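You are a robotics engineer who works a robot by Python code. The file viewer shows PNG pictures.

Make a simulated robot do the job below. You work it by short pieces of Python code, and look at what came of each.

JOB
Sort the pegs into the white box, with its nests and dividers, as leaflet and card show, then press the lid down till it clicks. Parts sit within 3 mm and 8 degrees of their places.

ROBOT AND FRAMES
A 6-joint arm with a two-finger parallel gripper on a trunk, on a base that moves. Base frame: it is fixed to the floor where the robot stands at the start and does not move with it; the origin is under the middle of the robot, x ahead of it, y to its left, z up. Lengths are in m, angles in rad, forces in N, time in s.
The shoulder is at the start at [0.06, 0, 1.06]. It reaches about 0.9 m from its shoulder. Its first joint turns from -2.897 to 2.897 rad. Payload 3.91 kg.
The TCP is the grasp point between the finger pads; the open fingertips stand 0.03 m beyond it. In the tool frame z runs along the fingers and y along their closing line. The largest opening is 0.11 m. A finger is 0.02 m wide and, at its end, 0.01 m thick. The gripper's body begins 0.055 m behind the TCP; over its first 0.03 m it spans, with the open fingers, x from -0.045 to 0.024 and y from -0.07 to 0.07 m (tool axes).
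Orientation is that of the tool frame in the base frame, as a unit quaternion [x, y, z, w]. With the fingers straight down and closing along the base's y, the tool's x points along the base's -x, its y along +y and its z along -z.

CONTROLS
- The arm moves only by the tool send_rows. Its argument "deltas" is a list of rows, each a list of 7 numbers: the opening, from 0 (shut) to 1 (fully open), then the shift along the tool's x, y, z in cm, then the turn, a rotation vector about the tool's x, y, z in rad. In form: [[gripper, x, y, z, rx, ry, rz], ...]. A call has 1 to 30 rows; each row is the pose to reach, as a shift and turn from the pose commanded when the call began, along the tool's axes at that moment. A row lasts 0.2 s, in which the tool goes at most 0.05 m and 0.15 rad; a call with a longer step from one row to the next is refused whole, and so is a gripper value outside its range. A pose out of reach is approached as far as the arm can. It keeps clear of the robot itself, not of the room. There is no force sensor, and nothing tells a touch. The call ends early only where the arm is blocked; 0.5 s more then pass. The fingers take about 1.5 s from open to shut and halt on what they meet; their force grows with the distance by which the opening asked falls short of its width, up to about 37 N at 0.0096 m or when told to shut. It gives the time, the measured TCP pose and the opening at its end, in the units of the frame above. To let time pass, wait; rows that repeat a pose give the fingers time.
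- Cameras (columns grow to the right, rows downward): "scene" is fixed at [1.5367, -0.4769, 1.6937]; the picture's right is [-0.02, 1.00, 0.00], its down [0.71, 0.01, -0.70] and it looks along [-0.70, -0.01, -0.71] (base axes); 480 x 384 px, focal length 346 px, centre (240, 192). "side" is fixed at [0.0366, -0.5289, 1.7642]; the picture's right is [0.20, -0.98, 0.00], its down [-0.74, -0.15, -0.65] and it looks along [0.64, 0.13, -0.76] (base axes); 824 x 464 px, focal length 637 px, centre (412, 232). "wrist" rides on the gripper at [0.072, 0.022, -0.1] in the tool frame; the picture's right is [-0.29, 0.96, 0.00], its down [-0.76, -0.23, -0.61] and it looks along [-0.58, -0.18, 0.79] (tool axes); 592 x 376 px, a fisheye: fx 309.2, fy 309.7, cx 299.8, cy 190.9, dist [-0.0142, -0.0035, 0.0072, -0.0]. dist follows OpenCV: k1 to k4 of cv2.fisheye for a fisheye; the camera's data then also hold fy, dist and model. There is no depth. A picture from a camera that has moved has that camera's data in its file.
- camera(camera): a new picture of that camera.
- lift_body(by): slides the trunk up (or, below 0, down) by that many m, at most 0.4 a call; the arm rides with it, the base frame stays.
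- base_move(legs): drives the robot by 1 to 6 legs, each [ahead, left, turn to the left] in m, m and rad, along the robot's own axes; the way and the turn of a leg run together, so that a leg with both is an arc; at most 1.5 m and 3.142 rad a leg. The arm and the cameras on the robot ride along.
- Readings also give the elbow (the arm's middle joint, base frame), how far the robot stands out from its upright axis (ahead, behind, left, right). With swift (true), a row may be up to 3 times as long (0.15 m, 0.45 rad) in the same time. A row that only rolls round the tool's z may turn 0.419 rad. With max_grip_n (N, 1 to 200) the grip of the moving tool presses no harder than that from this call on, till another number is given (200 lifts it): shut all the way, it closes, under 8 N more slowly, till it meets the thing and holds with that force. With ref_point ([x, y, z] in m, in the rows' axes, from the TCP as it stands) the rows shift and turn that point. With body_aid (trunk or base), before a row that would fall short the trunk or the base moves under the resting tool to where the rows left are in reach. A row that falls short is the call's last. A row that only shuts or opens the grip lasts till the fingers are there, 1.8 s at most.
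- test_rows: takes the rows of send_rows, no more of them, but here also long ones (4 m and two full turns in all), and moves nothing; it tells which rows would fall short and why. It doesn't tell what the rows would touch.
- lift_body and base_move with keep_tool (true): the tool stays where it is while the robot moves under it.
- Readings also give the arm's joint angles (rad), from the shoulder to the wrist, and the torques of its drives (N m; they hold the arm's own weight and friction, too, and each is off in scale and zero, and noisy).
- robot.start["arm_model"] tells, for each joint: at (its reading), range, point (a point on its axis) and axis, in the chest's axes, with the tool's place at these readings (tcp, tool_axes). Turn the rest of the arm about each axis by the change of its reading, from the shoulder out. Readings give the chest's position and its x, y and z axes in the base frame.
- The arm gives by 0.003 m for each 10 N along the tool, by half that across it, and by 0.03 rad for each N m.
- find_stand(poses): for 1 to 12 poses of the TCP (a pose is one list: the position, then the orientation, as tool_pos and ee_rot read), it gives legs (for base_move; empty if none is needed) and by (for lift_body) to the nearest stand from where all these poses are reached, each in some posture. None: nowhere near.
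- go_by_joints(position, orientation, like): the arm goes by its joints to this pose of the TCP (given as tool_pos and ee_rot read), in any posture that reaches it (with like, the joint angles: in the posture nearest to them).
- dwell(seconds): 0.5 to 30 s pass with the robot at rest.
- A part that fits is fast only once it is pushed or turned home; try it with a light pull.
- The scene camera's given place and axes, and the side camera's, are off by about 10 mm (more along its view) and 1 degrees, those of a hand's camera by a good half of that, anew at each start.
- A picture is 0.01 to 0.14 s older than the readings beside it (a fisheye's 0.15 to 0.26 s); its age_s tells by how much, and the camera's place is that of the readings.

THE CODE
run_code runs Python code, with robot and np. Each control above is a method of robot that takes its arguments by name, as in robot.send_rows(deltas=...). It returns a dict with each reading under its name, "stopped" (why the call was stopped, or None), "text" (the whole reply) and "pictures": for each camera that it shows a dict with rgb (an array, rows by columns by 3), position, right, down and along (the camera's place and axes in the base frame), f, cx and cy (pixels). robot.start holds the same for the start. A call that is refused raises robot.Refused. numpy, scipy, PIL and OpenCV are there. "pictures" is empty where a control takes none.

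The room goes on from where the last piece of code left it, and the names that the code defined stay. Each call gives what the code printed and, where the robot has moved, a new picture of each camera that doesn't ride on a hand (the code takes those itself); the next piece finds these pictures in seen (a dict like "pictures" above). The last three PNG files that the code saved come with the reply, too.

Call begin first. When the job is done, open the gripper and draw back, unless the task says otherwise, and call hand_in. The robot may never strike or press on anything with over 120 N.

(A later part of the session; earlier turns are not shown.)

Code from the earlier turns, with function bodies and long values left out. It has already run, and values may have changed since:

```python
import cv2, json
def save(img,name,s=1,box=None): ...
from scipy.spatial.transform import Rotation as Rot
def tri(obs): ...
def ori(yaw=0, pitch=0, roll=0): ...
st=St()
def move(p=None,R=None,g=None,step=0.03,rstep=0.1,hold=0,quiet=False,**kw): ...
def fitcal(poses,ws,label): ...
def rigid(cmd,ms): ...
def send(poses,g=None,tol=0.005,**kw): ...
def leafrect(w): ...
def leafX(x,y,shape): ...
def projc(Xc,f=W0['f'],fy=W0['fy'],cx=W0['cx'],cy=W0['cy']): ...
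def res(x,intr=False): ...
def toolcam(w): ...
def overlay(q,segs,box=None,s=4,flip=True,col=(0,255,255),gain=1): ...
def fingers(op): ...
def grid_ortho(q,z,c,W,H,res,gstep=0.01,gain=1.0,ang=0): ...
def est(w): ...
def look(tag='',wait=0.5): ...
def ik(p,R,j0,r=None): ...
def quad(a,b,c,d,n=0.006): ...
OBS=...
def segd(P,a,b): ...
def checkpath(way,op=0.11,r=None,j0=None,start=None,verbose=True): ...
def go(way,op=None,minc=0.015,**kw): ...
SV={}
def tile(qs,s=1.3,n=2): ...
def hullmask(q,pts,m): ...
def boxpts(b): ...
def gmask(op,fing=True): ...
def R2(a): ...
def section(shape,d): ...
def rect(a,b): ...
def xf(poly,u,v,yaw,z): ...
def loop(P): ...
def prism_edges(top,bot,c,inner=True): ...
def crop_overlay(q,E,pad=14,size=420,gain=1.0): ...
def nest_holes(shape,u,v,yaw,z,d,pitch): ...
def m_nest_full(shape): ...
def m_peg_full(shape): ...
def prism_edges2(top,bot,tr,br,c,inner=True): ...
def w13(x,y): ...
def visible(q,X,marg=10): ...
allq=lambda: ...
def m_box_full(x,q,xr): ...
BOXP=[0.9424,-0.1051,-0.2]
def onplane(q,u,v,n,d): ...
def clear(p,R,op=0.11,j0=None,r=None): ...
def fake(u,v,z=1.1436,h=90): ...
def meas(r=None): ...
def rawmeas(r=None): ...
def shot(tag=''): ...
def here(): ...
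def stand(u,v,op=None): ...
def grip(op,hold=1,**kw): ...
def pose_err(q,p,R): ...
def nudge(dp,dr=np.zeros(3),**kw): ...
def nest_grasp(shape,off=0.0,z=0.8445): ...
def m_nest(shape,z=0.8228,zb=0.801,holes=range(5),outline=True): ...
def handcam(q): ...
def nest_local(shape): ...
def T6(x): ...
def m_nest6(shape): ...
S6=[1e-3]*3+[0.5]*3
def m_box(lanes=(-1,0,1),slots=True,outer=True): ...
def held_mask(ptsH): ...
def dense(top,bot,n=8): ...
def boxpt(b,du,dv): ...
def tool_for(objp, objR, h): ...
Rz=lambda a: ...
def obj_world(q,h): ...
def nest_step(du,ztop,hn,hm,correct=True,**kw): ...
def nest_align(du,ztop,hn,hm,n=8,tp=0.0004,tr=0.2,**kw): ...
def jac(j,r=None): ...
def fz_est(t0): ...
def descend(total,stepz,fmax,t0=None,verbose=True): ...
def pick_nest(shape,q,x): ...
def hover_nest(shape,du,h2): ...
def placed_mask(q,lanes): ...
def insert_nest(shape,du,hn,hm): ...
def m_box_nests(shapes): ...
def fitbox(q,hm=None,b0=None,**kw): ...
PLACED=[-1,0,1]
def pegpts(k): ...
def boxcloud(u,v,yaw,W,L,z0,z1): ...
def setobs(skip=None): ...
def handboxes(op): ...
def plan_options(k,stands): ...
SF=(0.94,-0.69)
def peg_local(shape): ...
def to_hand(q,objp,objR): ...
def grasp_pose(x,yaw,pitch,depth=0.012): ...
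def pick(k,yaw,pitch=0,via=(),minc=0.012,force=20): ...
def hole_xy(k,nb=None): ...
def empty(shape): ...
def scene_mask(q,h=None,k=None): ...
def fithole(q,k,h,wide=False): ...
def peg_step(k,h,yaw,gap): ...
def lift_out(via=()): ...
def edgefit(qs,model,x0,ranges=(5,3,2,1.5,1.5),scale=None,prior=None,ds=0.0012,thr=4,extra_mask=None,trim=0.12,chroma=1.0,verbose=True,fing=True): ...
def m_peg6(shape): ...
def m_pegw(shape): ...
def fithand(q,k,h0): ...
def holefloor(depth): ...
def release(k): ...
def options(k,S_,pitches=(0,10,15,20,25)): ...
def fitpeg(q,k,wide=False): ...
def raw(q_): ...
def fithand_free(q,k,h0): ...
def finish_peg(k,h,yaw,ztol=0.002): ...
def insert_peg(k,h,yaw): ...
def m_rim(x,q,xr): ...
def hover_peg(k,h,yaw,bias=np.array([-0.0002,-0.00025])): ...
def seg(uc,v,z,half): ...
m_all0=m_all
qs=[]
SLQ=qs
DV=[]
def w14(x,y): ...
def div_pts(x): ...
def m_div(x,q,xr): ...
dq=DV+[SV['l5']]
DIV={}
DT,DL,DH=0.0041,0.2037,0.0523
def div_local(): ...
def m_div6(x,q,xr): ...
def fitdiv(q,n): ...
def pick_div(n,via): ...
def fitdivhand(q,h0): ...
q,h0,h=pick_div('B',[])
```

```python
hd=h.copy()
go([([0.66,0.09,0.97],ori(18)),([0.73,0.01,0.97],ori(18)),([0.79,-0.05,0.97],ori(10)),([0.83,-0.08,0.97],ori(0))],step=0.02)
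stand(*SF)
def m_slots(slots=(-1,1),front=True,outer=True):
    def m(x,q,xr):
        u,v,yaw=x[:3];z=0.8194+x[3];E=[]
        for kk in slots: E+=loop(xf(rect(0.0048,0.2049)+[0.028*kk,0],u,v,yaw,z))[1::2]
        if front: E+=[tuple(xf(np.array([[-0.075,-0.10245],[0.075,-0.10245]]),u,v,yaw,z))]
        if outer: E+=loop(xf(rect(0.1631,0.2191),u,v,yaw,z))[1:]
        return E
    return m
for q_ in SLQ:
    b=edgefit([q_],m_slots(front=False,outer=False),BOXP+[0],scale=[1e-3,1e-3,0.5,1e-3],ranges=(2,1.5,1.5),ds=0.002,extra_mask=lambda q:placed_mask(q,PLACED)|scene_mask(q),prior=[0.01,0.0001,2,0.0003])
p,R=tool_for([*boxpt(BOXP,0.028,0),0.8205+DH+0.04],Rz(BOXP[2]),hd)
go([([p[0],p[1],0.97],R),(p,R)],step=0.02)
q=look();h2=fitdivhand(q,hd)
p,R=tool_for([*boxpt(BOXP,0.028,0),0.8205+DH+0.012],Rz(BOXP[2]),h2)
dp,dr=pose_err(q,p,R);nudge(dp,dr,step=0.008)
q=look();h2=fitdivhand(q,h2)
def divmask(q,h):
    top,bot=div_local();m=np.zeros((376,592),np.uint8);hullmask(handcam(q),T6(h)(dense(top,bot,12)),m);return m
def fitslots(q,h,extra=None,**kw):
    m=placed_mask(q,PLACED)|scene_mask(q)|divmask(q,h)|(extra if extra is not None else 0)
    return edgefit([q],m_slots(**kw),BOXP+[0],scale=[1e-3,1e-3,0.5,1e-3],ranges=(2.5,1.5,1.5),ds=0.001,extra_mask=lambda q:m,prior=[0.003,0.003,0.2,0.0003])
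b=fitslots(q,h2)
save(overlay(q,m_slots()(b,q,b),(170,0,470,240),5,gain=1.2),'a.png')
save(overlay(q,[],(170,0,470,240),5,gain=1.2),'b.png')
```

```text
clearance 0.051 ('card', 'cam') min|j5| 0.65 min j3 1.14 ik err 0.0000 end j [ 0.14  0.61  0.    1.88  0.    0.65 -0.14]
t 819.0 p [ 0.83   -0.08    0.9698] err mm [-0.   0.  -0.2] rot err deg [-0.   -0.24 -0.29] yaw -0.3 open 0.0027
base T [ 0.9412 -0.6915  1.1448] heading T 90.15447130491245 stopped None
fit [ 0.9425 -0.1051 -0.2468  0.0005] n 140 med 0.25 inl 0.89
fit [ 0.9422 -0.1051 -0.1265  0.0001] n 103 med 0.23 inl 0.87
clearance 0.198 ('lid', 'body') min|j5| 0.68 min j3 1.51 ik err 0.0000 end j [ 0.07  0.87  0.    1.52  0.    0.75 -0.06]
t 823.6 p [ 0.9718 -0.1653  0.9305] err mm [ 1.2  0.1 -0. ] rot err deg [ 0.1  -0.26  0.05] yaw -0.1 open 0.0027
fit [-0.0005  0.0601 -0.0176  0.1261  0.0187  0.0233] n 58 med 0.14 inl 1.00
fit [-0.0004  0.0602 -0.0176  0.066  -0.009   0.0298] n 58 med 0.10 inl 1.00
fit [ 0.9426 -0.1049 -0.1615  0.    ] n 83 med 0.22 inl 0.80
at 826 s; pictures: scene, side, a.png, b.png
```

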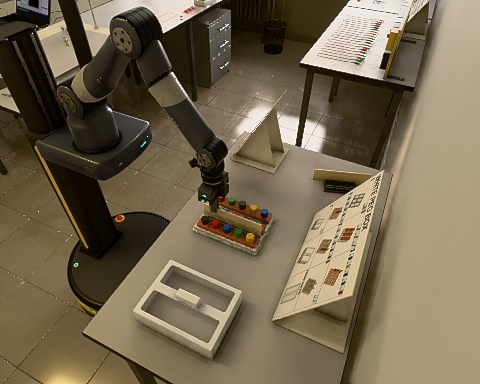

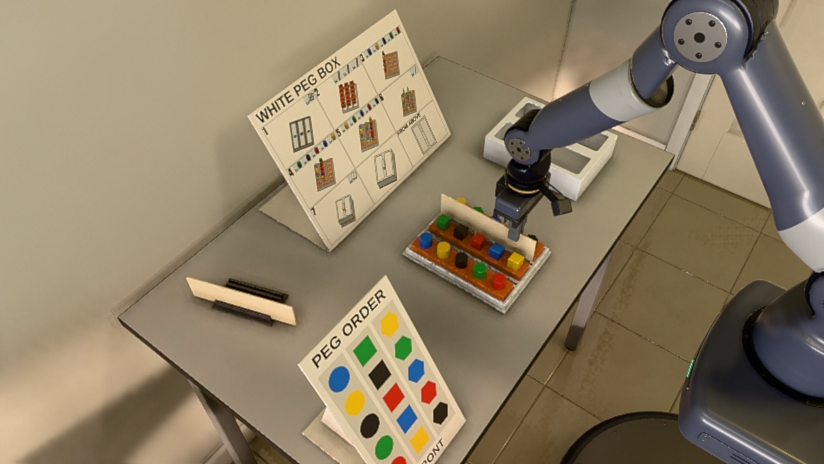

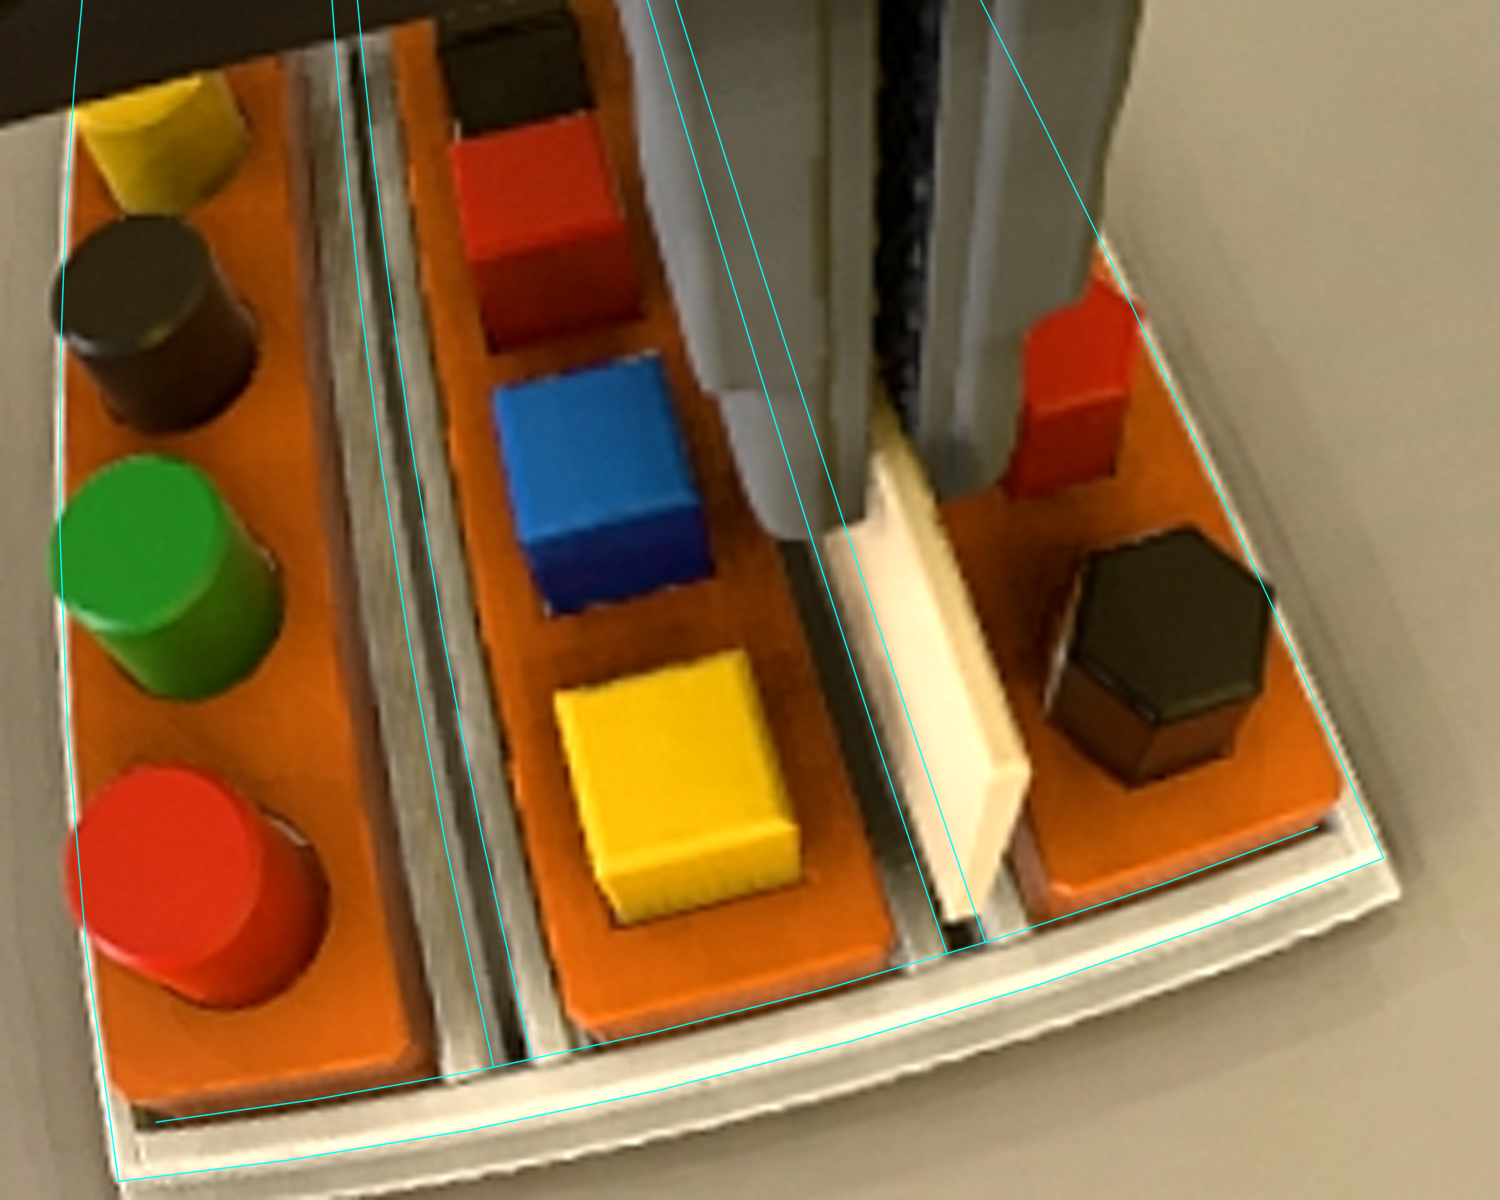

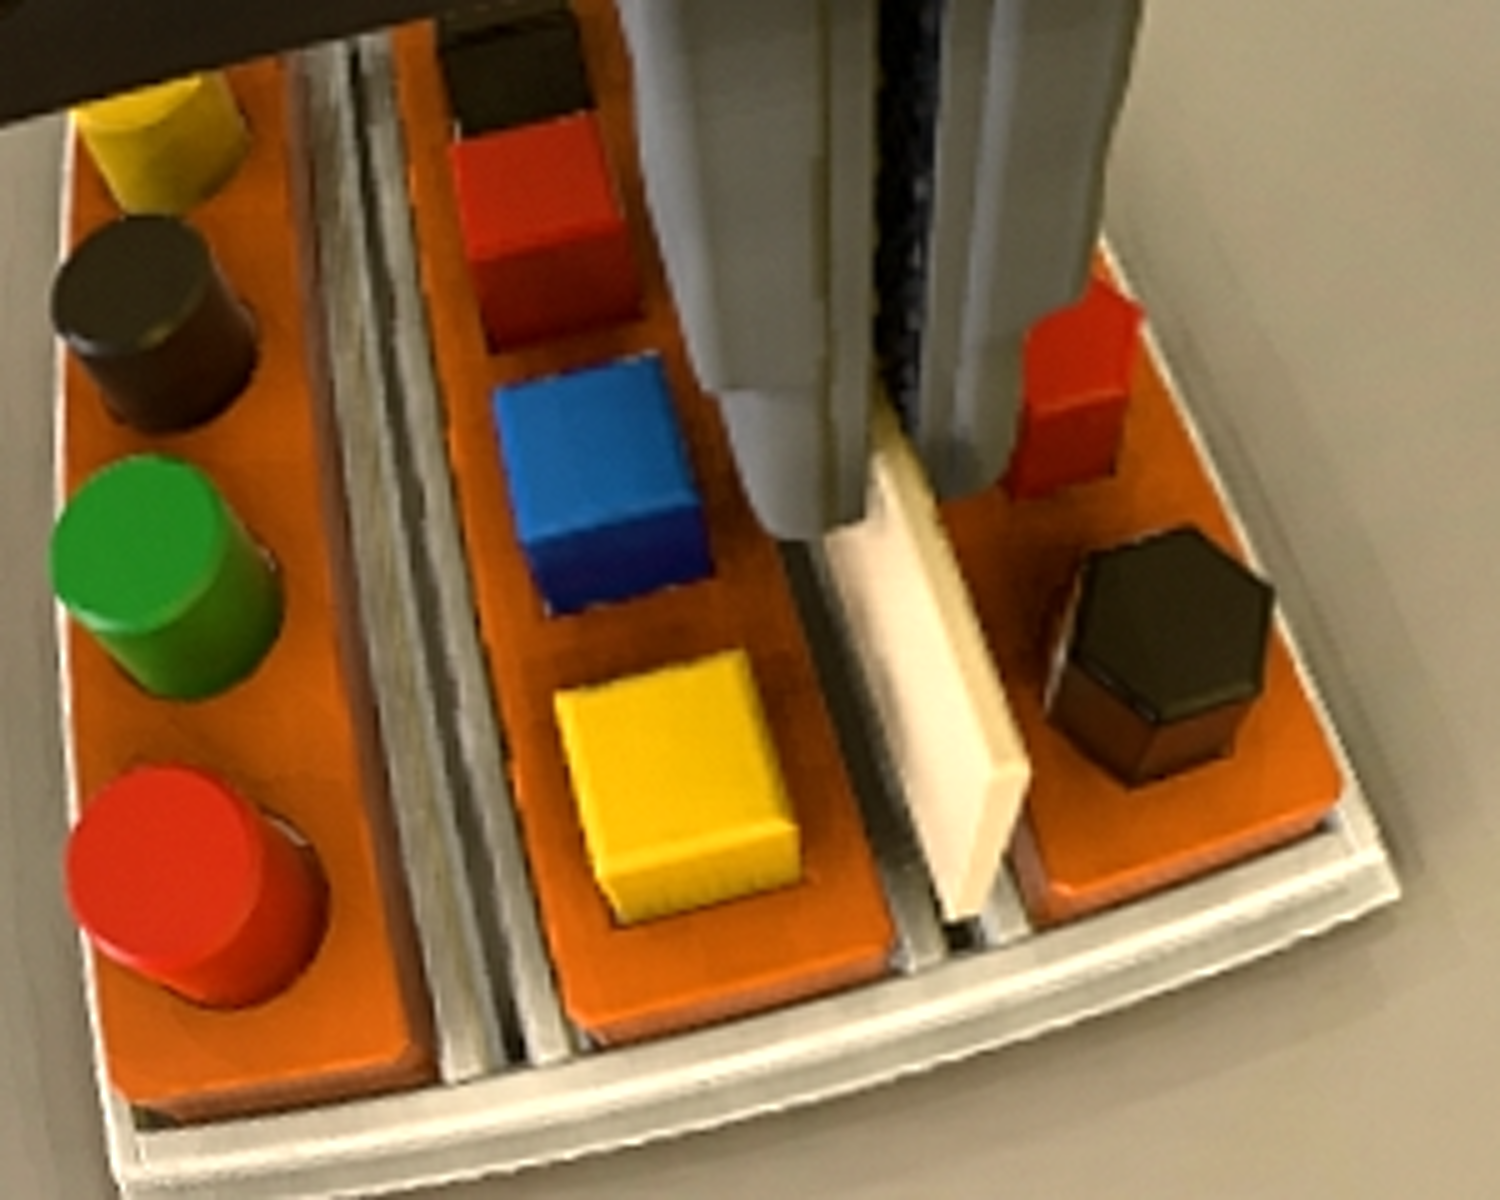

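```python
def div_target(b,du,zc,phi,h):
    R=Rz(b[2])@Rot.from_euler('x',phi,degrees=True).as_matrix()
    N=np.array([*boxpt(b,du,-DL/2),zc]);return tool_for(N+R@[0,DL/2,DH],R,h)
def div_state(du,h,extra=None,**kw):
    q=look();b=fitslots(q,h,extra,**kw);op,oR=obj_world(q,h);Rb=Rz(b[2])
    N=Rb.T@(op+oR@[0,-DL/2,-DH]-[*boxpt(b,du,-DL/2),0.8205+b[3]]);F=Rb.T@(op+oR@[0,DL/2,-DH]-[*boxpt(b,du,DL/2),0.8205+b[3]])
    print('   near corner mm',np.round(N*1000,2),'far corner',np.round(F*1000,2),'lean %.2f'%np.degrees(Rot.from_matrix(Rb.T@oR).as_rotvec()[1]),st.r['joint torques'])
    return q,b,N,F
def div_align(du,h,extra=None,**kw):
    for i in range(10):
        q,b,N,F=div_state(du,h,extra,**kw)
        if i>0 and abs(N[0])<0.0004 and abs(N[1])<0.0005 and abs(F[0])<0.0008 and abs(N[2]-0.002)<0.001: return q,b
        p,R=div_target(b,du,0.8205+b[3]+0.002,1.0,h);dp,dr=pose_err(q,p,R)
        if i==0: nudge(dp*[0.8,0.8,1],dr*[1,0.6,0.6],step=0.004)
        else: nudge(dp*0.4,dr*0.35,step=0.004)
    raise RuntimeError('no alignment')
hd=np.array([-0.00045,0.0602,-0.0176,0.08,0,0.0])
q,b=div_align(0.028,hd)
t0=st.r['joint torques']
f,d=descend(0.0045,0.0015,2.5,t0)
q,b,N,F=div_state(0.028,hd);h2=fitdivhand(q,hd)
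save(overlay(q,[],(230,0,400,170),7,gain=1.2),'a.png')
```

```text
fit [ 0.9426 -0.105  -0.1622  0.0001] n 86 med 0.24 inl 0.80
   near corner mm [-0.81  0.75 12.44] far corner [-0.91  0.75 11.68] lean 0.17 [0.25, -27.95, -0.83, -6.68, 0.2, 0.04, 0.03]
fit [ 0.9427 -0.1051 -0.1881  0.0001] n 93 med 0.19 inl 0.88
   near corner mm [-0.15  0.42  1.4 ] far corner [-0.3   0.39  4.97] lean -0.04 [0.33, -28.02, -0.82, -6.5, 0.18, 0.03, 0.03]
   z 0.8911 lag -0.3 mm  F 0.3 [0.4, -27.81, -0.81, -6.6, 0.19, -0.07, 0.03]
   z 0.8900 lag 0.2 mm  F 1.2 [0.59, -27.46, -0.78, -6.23, 0.18, -0.12, 0.01]
   z 0.8883 lag -0.0 mm  F 0.0 [0.69, -27.97, -0.92, -6.59, 0.14, -0.02, 0.07]
fit [ 0.9422 -0.1047 -0.1708  0.    ] n 94 med 0.18 inl 0.88
   near corner mm [ 0.34  0.02 -2.88] far corner [ 0.22 -0.01  0.81] lean 0.00 [0.51, -28.42, -0.89, -6.32, 0.12, -0.02, 0.04]
fit [-0.0003  0.0603 -0.0176  0.2012 -0.0206  0.0139] n 58 med 0.14 inl 1.00
at 830 s; pictures: scene, side, a.png
```

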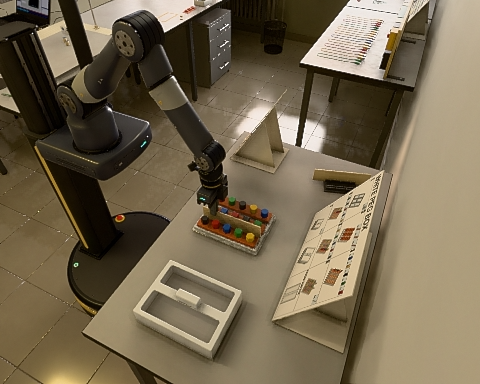

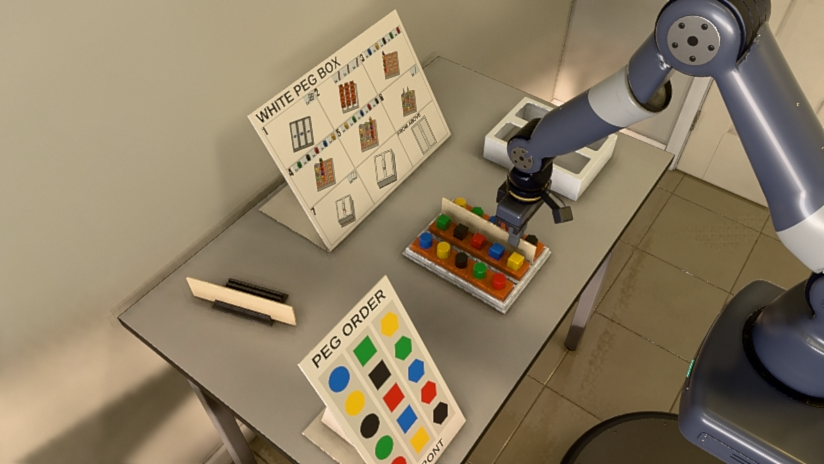

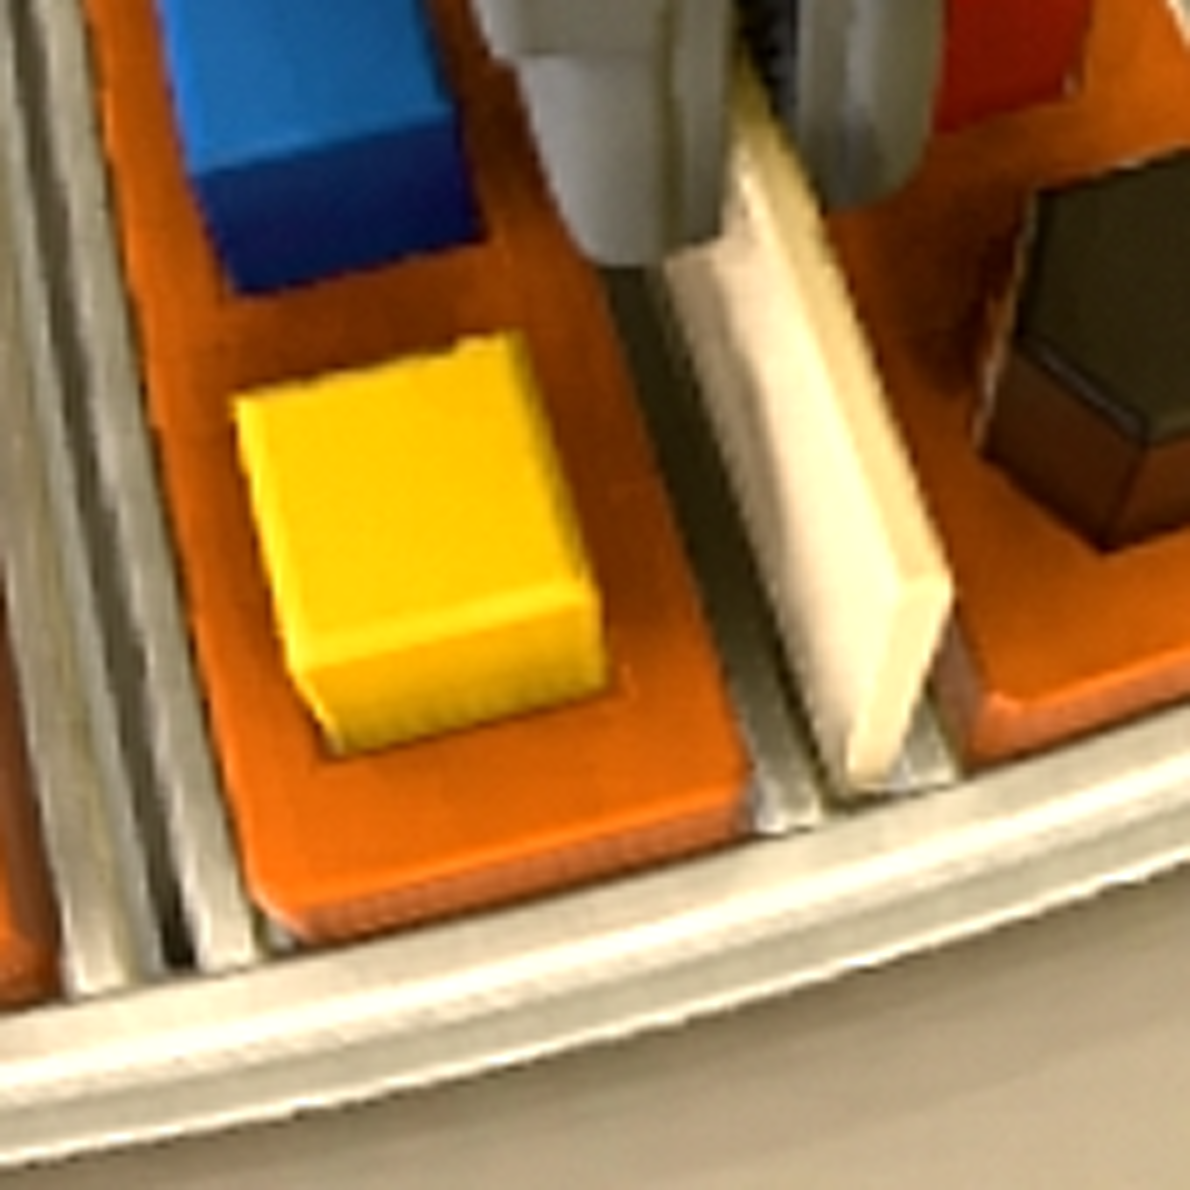

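```python
def div_finish(du,hd,t0,extra=None,**kw):
    f,d=descend(0.003,0.0015,2.5,t0)
    q,b,N,F=div_state(du,hd,extra,**kw);h2=fitdivhand(q,hd)
    assert f<2.5 and abs(h2[3]-hd[3])<0.5 and abs(h2[1]-hd[1])<0.0008 and F[2]<-0.0012
    # level it about the near bottom corner
    op,oR=obj_world(q,hd);Nw=op+oR@[0,-DL/2,-DH];phi=np.arcsin((F[2]-N[2])/DL);dr=Rz(b[2])@[-phi,0,0]
    nudge(Nw+Rot.from_rotvec(dr).apply(q['ep']-Nw)-q['ep'],dr,rstep=0.005)
    q,b,N,F=div_state(du,hd,extra,**kw)
    f,d=descend(0.012,0.0015,5,t0)
    q,b,N,F=div_state(du,hd,extra,**kw);h2=fitdivhand(q,hd)
    return q,N,F,f
q,N,F,f=div_finish(0.028,hd,t0)
save(overlay(q,[],(230,0,400,170),7,gain=1.2),'a.png')
```

```text
z 0.8875 lag 0.7 mm  F 1.0 [0.63, -27.6, -0.76, -6.24, 0.14, -0.08, 0.0]
   z 0.8853 lag -0.1 mm  F 0.2 [0.6, -27.9, -0.92, -6.6, 0.08, -0.01, 0.05]
fit [ 0.9421 -0.1053 -0.0937  0.0001] n 96 med 0.21 inl 0.88
   near corner mm [ 0.23 -0.01 -6.12] far corner [ 0.13 -0.03 -2.69] lean 0.01 [0.64, -28.63, -0.83, -6.28, 0.1, 0.0, 0.03]
fit [-0.0004  0.0601 -0.0176  0.1669  0.0191 -0.0287] n 58 med 0.19 inl 0.91
fit [ 0.9425 -0.105  -0.2043  0.0001] n 99 med 0.21 inl 0.85
   near corner mm [ 0.04  0.14 -5.93] far corner [-0.19  0.14 -5.15] lean 0.19 [0.45, -28.85, -0.77, -6.15, 0.19, -0.09, 0.02]
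   z 0.8836 lag 0.5 mm  F 0.5 [0.51, -27.81, -0.84, -6.4, 0.17, -0.09, 0.05]
   z 0.8814 lag -0.2 mm  F -0.2 [0.71, -28.12, -0.89, -6.56, 0.2, -0.05, -0.01]
   z 0.8809 lag 0.7 mm  F -1.1 [-0.31, -28.1, -0.81, -7.8, 0.11, -0.34, 0.06]
   z 0.8805 lag 1.9 mm  F 6.0 [0.8, -25.04, -0.78, -5.92, 0.23, -0.23, 0.0]
fit [ 0.9427 -0.1065 -0.1889  0.0003] n 133 med 0.24 inl 0.95
   near corner mm [ -0.12   1.67 -10.53] far corner [ -0.22   1.67 -10.37] lean 0.19 [0.42, -26.11, -0.8, -5.63, 0.16, -0.32, 0.02]
fit [-0.0004  0.0601 -0.0176 -0.0434 -0.0019 -0.0708] n 57 med 0.23 inl 0.72
at 835 s; pictures: scene, side, a.png
```

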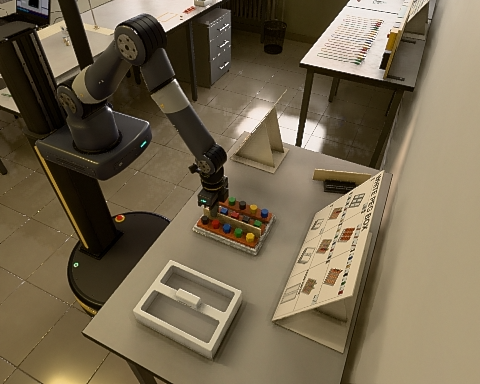

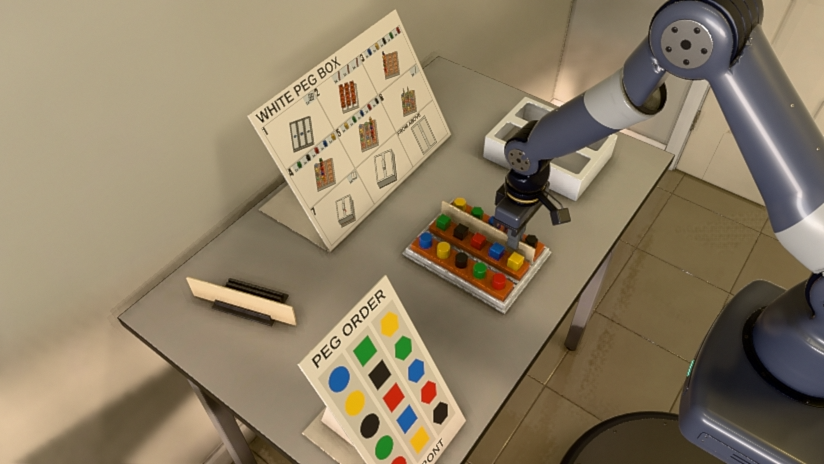

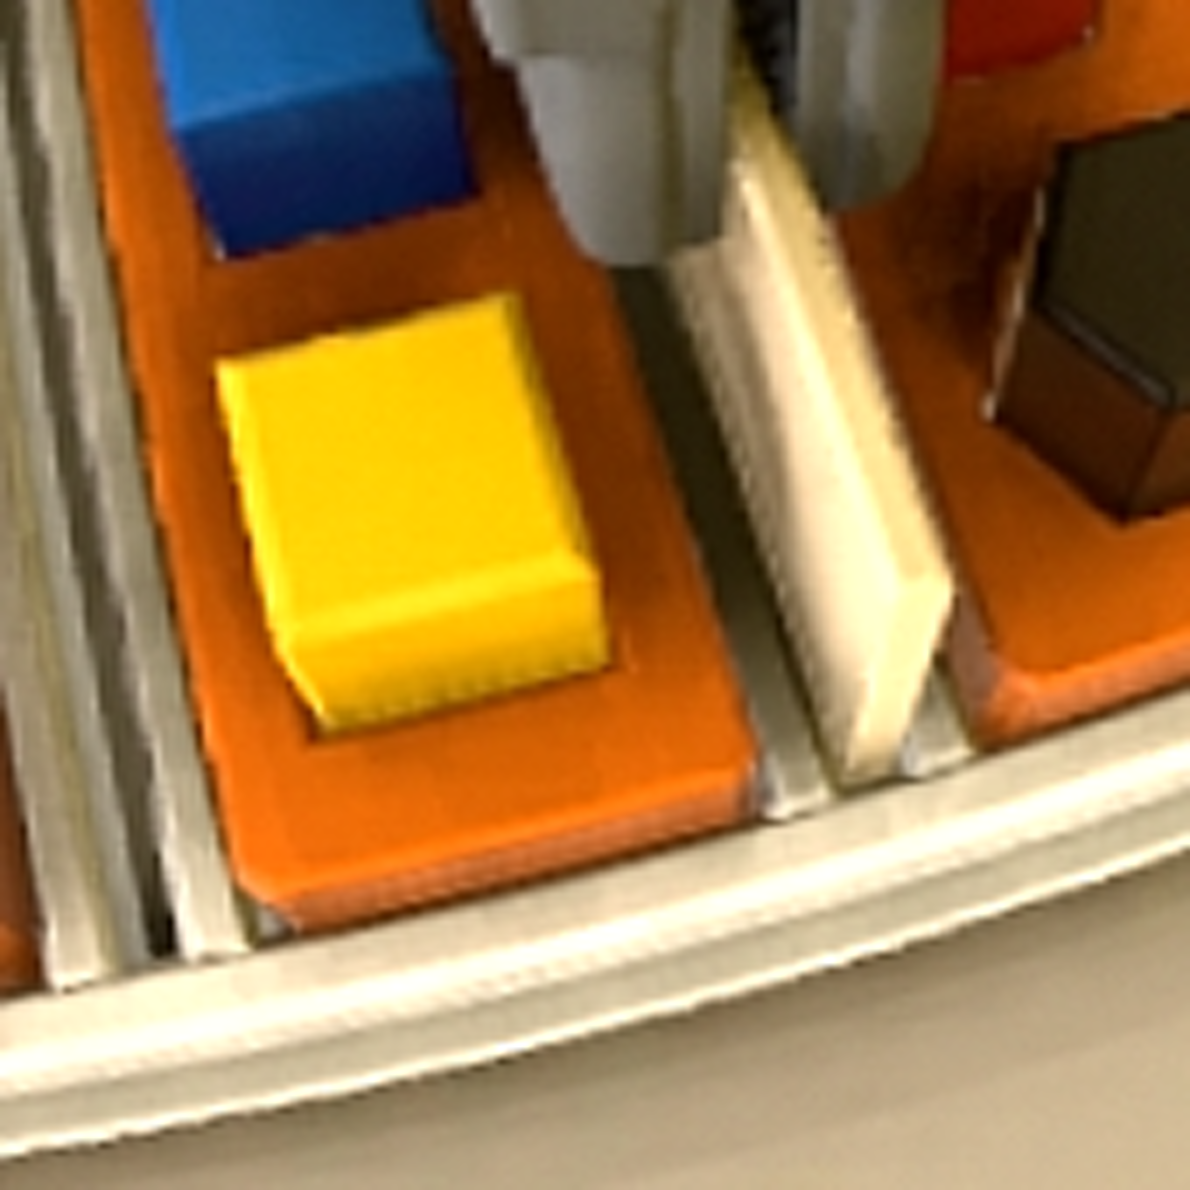

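```python
def div_release():
    pm,_=meas();move(st.p+[0,0,max(pm[2]-st.p[2]-0.0005,0)],quiet=True,tol=0.02)
    grip(0.0095);nudge([0,0,0.02],step=0.005);go([([st.p[0],st.p[1],0.97],st.R)],g=0.018/0.11)
div_release()
q=look();save(q['rgb'][::-1,::-1],'b.png',2)
go([([0.96,-0.22,0.98],ori(0))]);stand(0.78,-0.50)
q,h0,h=pick_div('A',[([0.80,0.0,0.98],ori(18)),([0.66,0.08,0.97],ori(18))])
hd=h.copy()
go([([0.65,0.08,0.97],ori(18)),([0.73,0.01,0.97],ori(18)),([0.79,-0.05,0.97],ori(10)),([0.83,-0.08,0.97],ori(0))],step=0.02)
stand(*SF)
p,R=tool_for([*boxpt(BOXP,-0.028,0),0.8205+DH+0.04],Rz(BOXP[2]),hd)
go([([p[0],p[1],0.97],R),(p,R)],step=0.02)
q=look();h2=fitdivhand(q,hd)
p,R=tool_for([*boxpt(BOXP,-0.028,0),0.8205+DH+0.012],Rz(BOXP[2]),h2)
dp,dr=pose_err(q,p,R);nudge(dp,dr,step=0.008)
q=look();h2=fitdivhand(q,h2)
def divplaced(q):
    m=np.zeros((376,592),np.uint8);s=rect(0.006,0.205)+[0.028,0];hullmask(q,dense(xf(s,*BOXP,0.863),xf(s,*BOXP,0.82),12),m);return cv2.dilate(m,np.ones((3,3),np.uint8))
b=fitslots(q,h2,divplaced(q),slots=(-1,))
save(overlay(q,m_slots((-1,))(b,q,b),(120,0,420,240),5,gain=1.2),'a.png')
```

```text
clearance 0.191 ('lid', 'body') min|j5| 0.72 min j3 1.52 ik err 0.0000 end j [ 0.07  0.79  0.    1.52  0.    0.83 -0.06]
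t 838.3 p [ 0.9718 -0.1663  0.9697] err mm [ 1.6 -0.9 -0.3] rot err deg [-0.15  0.03  0.15] yaw -0.2 open 0.0176
clearance 0.213 ('lid', 'tips') min|j5| 0.76 min j3 1.58 ik err 0.0000 end j [ 0.05  0.67  0.    1.71  0.    0.76 -0.05]
t 839.6 p [ 0.9606 -0.2193  0.981 ] err mm [0.6 0.7 1. ] rot err deg [ 0.06  0.15 -0.12] yaw -0.1 open 0.0176
base T [ 0.7815 -0.4986  1.1446] heading T 90.0648324447351 stopped None
clearance 0.064 ('card', 'cam') min|j5| 0.79 min j3 1.07 ik err 0.0000 end j [-0.31  1.17  0.    1.07  0.    0.9  -0.  ]
fit [ 0.5892  0.16   17.9225  0.8593 -0.102 ] n 93 med 0.13 inl 0.97
fit [ 0.5895  0.1602 17.7427  0.8593 -0.192 ] n 91 med 0.13 inl 1.00
in hand before closing [-0.0003  0.0593 -0.0157  0.0512  0.2898  0.0596]
opening 0.0026
   pull -0.4484672135979693
   pull -1.4016873381091544
   pull -0.049435637872711866
fit [-0.0004  0.0604 -0.0157 -0.1263  0.0022 -0.0515] n 58 med 0.09 inl 1.00
clearance 0.046 ('card', 'cam') min|j5| 0.65 min j3 1.14 ik err 0.0000 end j [ 0.14  0.6   0.    1.89  0.    0.65 -0.14]
t 859.8 p [ 0.8297 -0.0817  0.9702] err mm [-0.3 -1.7  0.2] rot err deg [-0.05 -0.14  0.15] yaw 0.1 open 0.0026
base T [ 0.9415 -0.6937  1.1443] heading T 90.05963284365926 stopped None
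clearance 0.198 ('card', 'body') min|j5| 0.67 min j3 1.51 ik err 0.0000 end j [-0.06  0.88  0.    1.51 -0.    0.75  0.06]
t 864.8 p [ 0.9139 -0.1649  0.9275] err mm [-0.7  0.5 -0.9] rot err deg [-0.21 -0.11  0.21] yaw 0.1 open 0.0026
fit [-0.0005  0.0603 -0.0157 -0.2207  0.0203 -0.0371] n 58 med 0.15 inl 0.83
fit [-0.0005  0.0604 -0.0157 -0.3164 -0.0081 -0.0343] n 58 med 0.13 inl 1.00
fit [ 0.9417 -0.1062 -0.1361  0.    ] n 84 med 0.15 inl 0.90
at 867 s; pictures: scene, side, b.png, a.png
```

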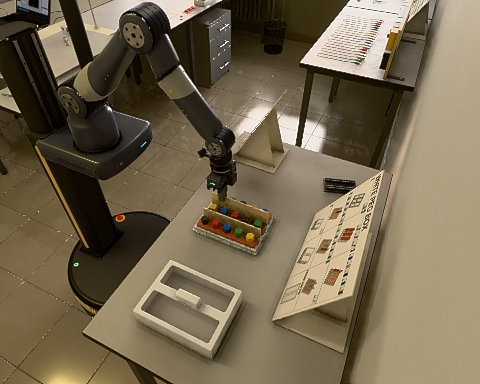

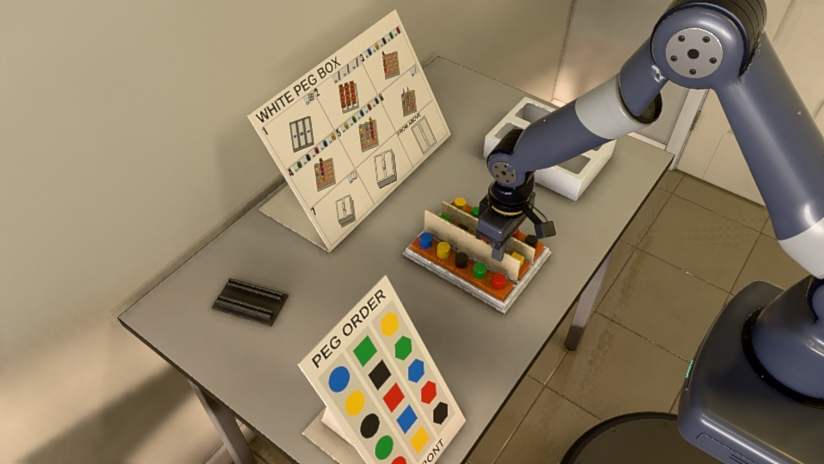

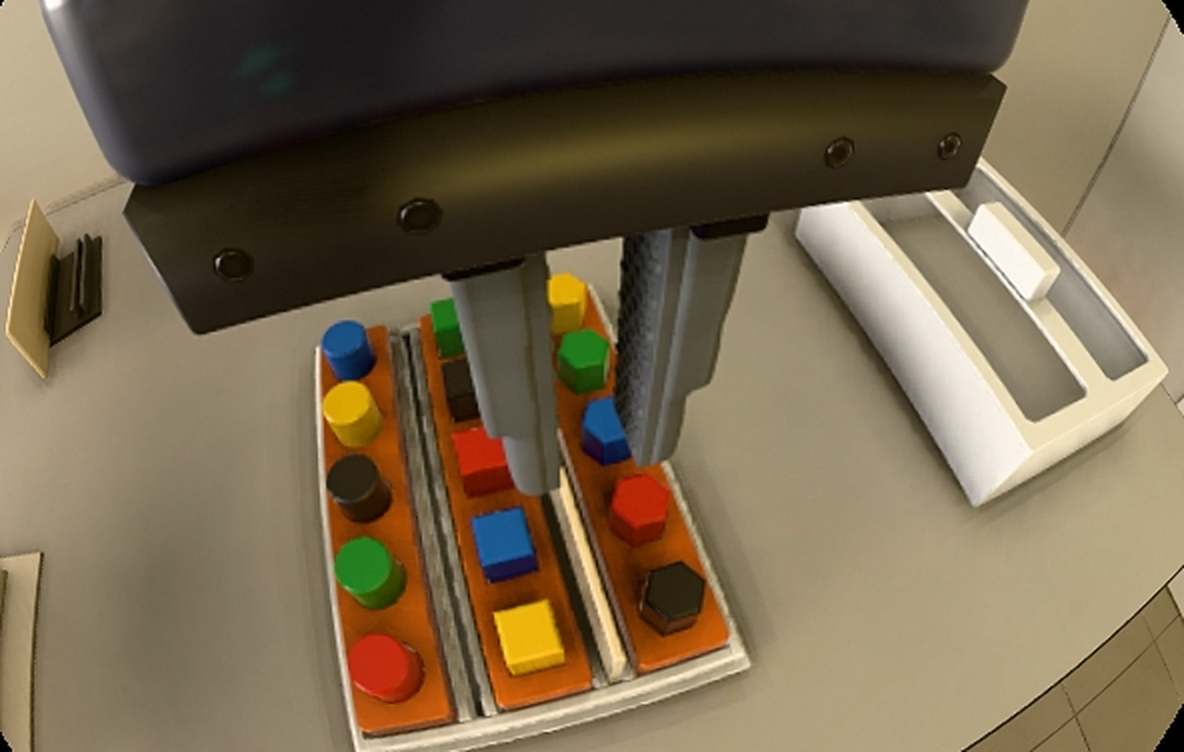

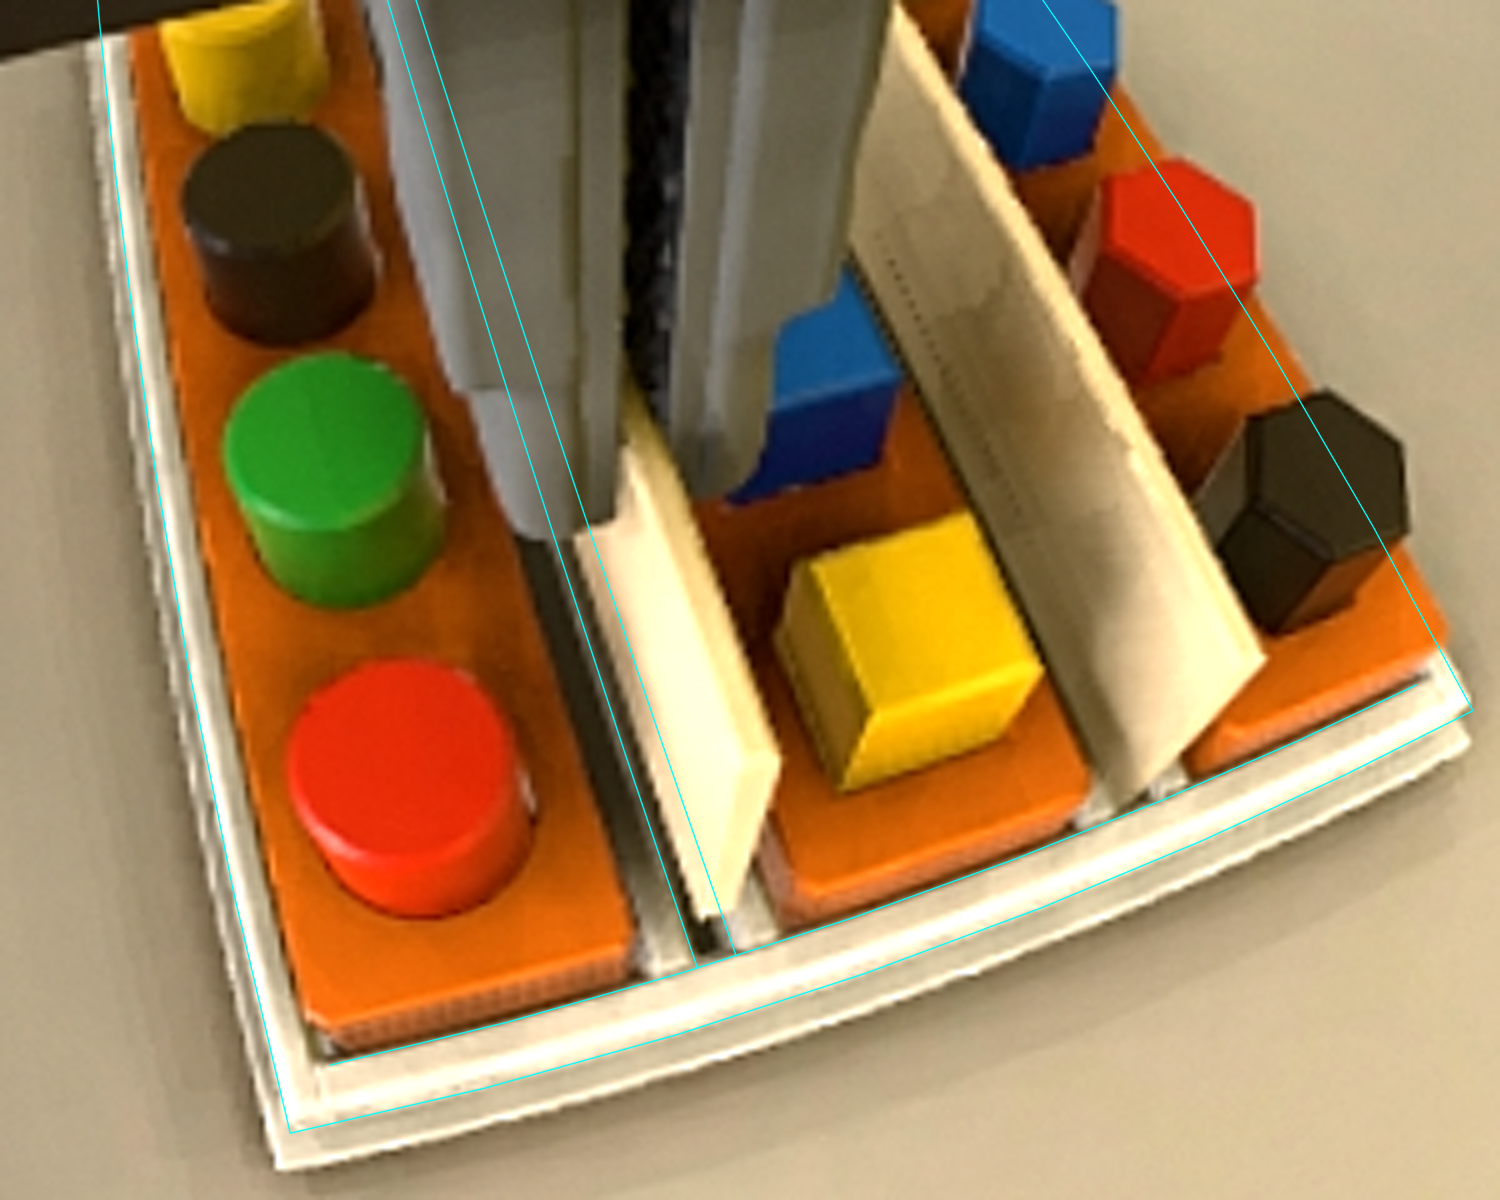

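```python
hd=np.array([-0.0005,0.0600,-0.0157,-0.22,0,-0.03])
ex=divplaced(q)
q,b=div_align(-0.028,hd,ex,slots=(-1,))
t0=st.r['joint torques']
f,d=descend(0.0045,0.0015,2.5,t0)
q,b,N,F=div_state(-0.028,hd,ex,slots=(-1,));h2=fitdivhand(q,hd)
save(overlay(q,[],(230,0,400,170),7,gain=1.2),'a.png')
assert f<2.5
q,N,F,f=div_finish(-0.028,hd,t0,ex,slots=(-1,))
save(overlay(q,[],(230,0,400,170),7,gain=1.2),'b.png')
```

```text
fit [ 0.9417 -0.1062 -0.1451 -0.    ] n 88 med 0.14 inl 0.90
   near corner mm [-0.14  2.11 12.38] far corner [ 0.95  2.11 12.86] lean 0.09 [0.4, -27.96, -0.84, -6.6, 0.18, 0.04, 0.02]
fit [ 0.9422 -0.1051 -0.2607  0.0001] n 68 med 0.13 inl 0.97
   near corner mm [ 0.01 -0.3   2.22] far corner [ 1.08 -0.33  5.78] lean 0.01 [0.37, -27.92, -0.91, -6.4, 0.18, 0.01, 0.03]
fit [ 0.9422 -0.1051 -0.2815  0.0001] n 69 med 0.13 inl 0.97
   near corner mm [ 0.02 -0.29  2.2 ] far corner [ 1.02 -0.32  5.76] lean 0.01 [0.31, -27.81, -0.7, -6.28, 0.16, 0.01, 0.04]
fit [ 0.942  -0.105  -0.1908  0.0001] n 68 med 0.12 inl 0.97
   near corner mm [ 0.35 -0.39  2.33] far corner [-0.37 -0.42  5.42] lean -0.02 [0.39, -28.01, -0.89, -6.27, 0.2, 0.0, 0.04]
   z 0.8895 lag -0.4 mm  F 0.1 [0.47, -27.75, -0.91, -6.73, 0.24, 0.09, 0.0]
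   z 0.8875 lag -0.9 mm  F 0.2 [0.56, -27.8, -0.82, -6.47, 0.16, -0.09, 0.0]
   z 0.8866 lag -0.3 mm  F -1.1 [-0.22, -28.48, -0.9, -6.52, 0.09, -0.14, 0.05]
fit [ 0.9416 -0.1055 -0.2272  0.0001] n 69 med 0.14 inl 0.96
   near corner mm [-0.09  0.12 -2.52] far corner [-0.6   0.09  0.91] lean -0.03 [0.25, -27.8, -0.85, -7.0, 0.19, -0.13, 0.0]
fit [-0.0004  0.0604 -0.0157 -0.1757 -0.0311 -0.0313] n 58 med 0.13 inl 0.95
   z 0.8859 lag 0.5 mm  F 2.2 [0.25, -26.7, -0.82, -6.59, 0.12, -0.19, 0.04]
   z 0.8844 lag 0.5 mm  F 4.6 [0.33, -25.6, -0.87, -6.08, 0.14, -0.22, 0.02]
fit [ 0.9419 -0.1056 -0.2562  0.    ] n 69 med 0.08 inl 0.94
   near corner mm [-0.05  0.21 -5.21] far corner [-0.69  0.13  0.28] lean -0.02 [0.3, -26.07, -0.83, -6.49, 0.17, -0.01, 0.01]
fit [-0.0004  0.0605 -0.0157 -0.1539 -0.043  -0.0157] n 56 med 0.14 inl 0.98
Traceback (most recent call last):
  File "code74", line 10, in <module>
    q,N,F,f=div_finish(-0.028,hd,t0,ex,slots=(-1,))
            ~~~~~~~~~~^^^^^^^^^^^^^^^^^^^^^^^^^^^^^
  File "code72", line 5, in div_finish
    assert f<2.5 and abs(h2[3]-hd[3])<0.5 and abs(h2[1]-hd[1])<0.0008 and F[2]<-0.0012
           ^^^^^^^^^^^^^^^^^^^^^^^^^^^^^^^^^^^^^^^^^^^^^^^^^^^^^^^^^^^^^^^^^^^^^^^^^^^
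AssertionError
at 874 s; pictures: scene, side, a.png
```

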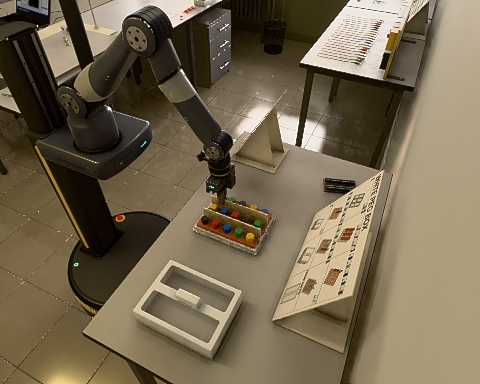

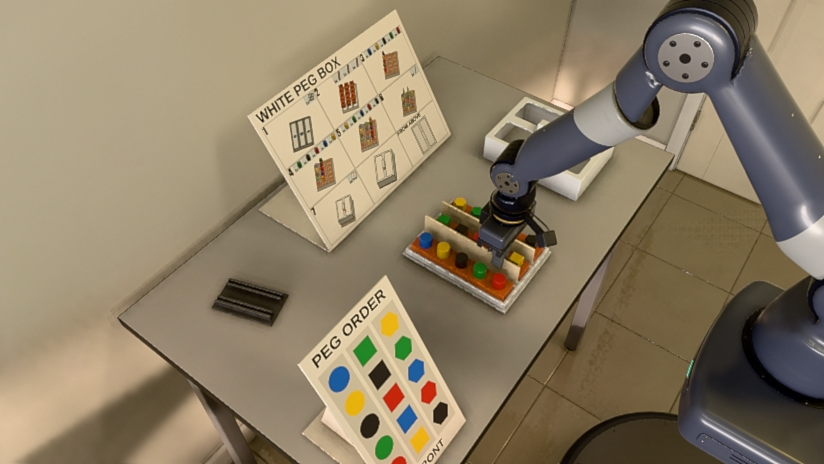

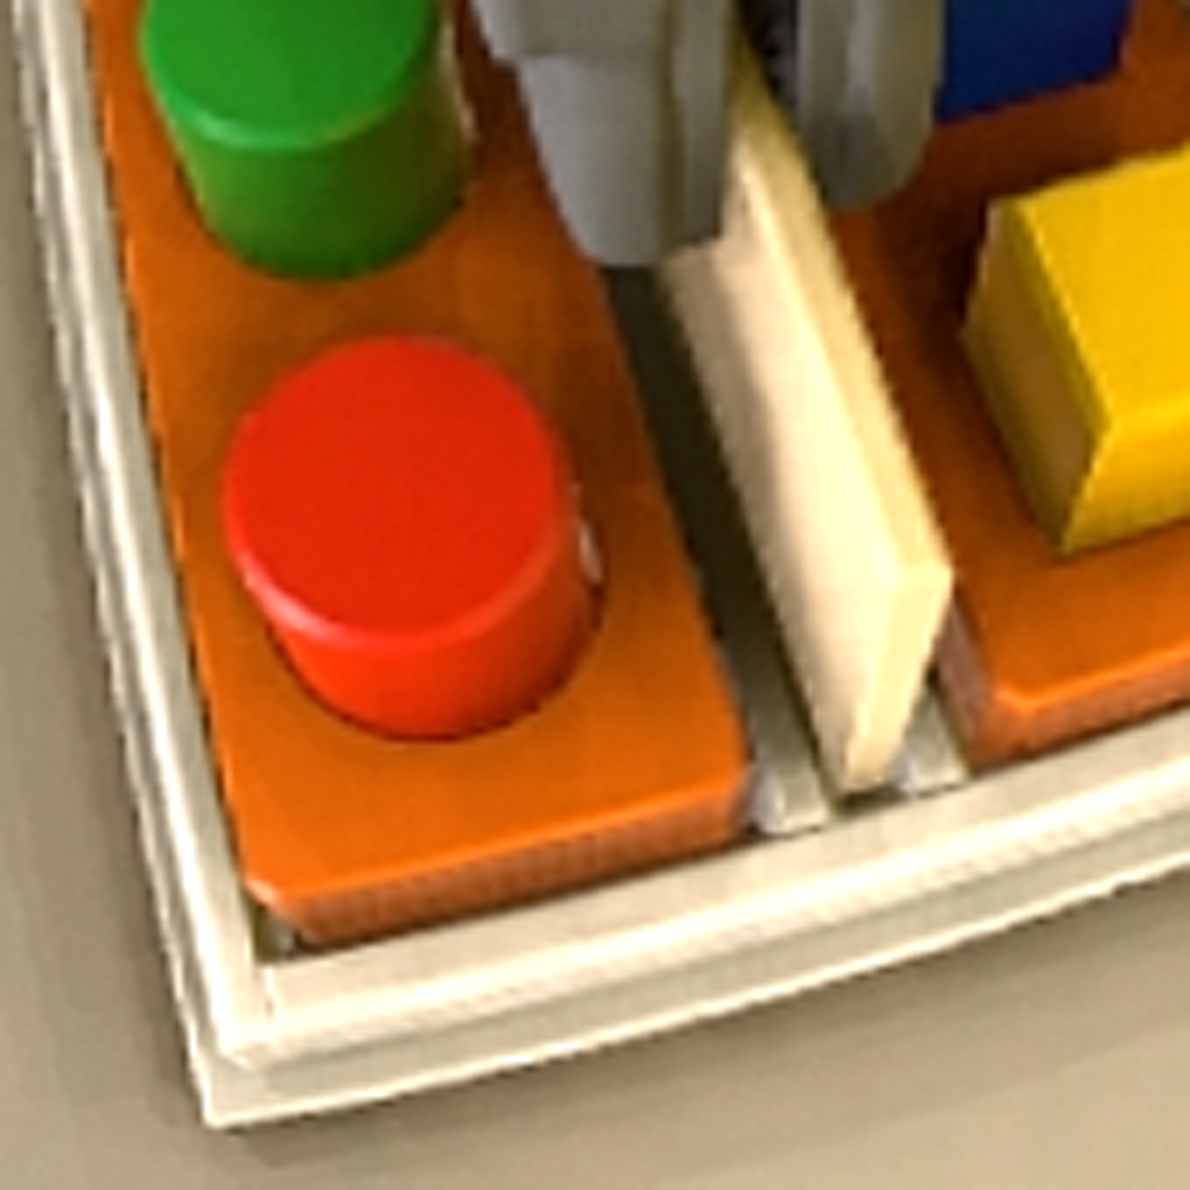

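```python
nudge([0,0,0.002]);nudge([0,-0.0009,0])
q,b,N,F=div_state(-0.028,hd,ex,slots=(-1,))
f,d=descend(0.003,0.0015,2.5,t0)
q,b,N,F=div_state(-0.028,hd,ex,slots=(-1,));h2=fitdivhand(q,hd)
save(overlay(q,[],(230,0,400,170),7,gain=1.2),'a.png')
```

```text
fit [ 0.9419 -0.1054 -0.2073  0.0001] n 67 med 0.11 inl 0.99
   near corner mm [ 0.32 -1.28 -3.97] far corner [-0.24 -1.3  -0.81] lean 0.04 [0.59, -27.81, -0.98, -6.1, 0.07, 0.06, 0.02]
   z 0.8840 lag -0.4 mm  F 1.3 [0.21, -27.29, -0.8, -6.36, 0.05, 0.2, 0.05]
   z 0.8816 lag -1.2 mm  F -0.5 [0.15, -28.27, -0.73, -6.26, 0.13, -0.05, 0.05]
fit [ 0.9418 -0.1047 -0.1832  0.0001] n 69 med 0.10 inl 0.96
   near corner mm [-0.03 -0.52 -6.73] far corner [-0.64 -0.55 -3.46] lean -0.02 [0.38, -28.7, -0.93, -6.04, 0.2, -0.01, 0.0]
fit [-0.0003  0.0604 -0.0157 -0.4151 -0.0599 -0.0871] n 58 med 0.26 inl 0.69
at 877 s; pictures: scene, side, a.png
```

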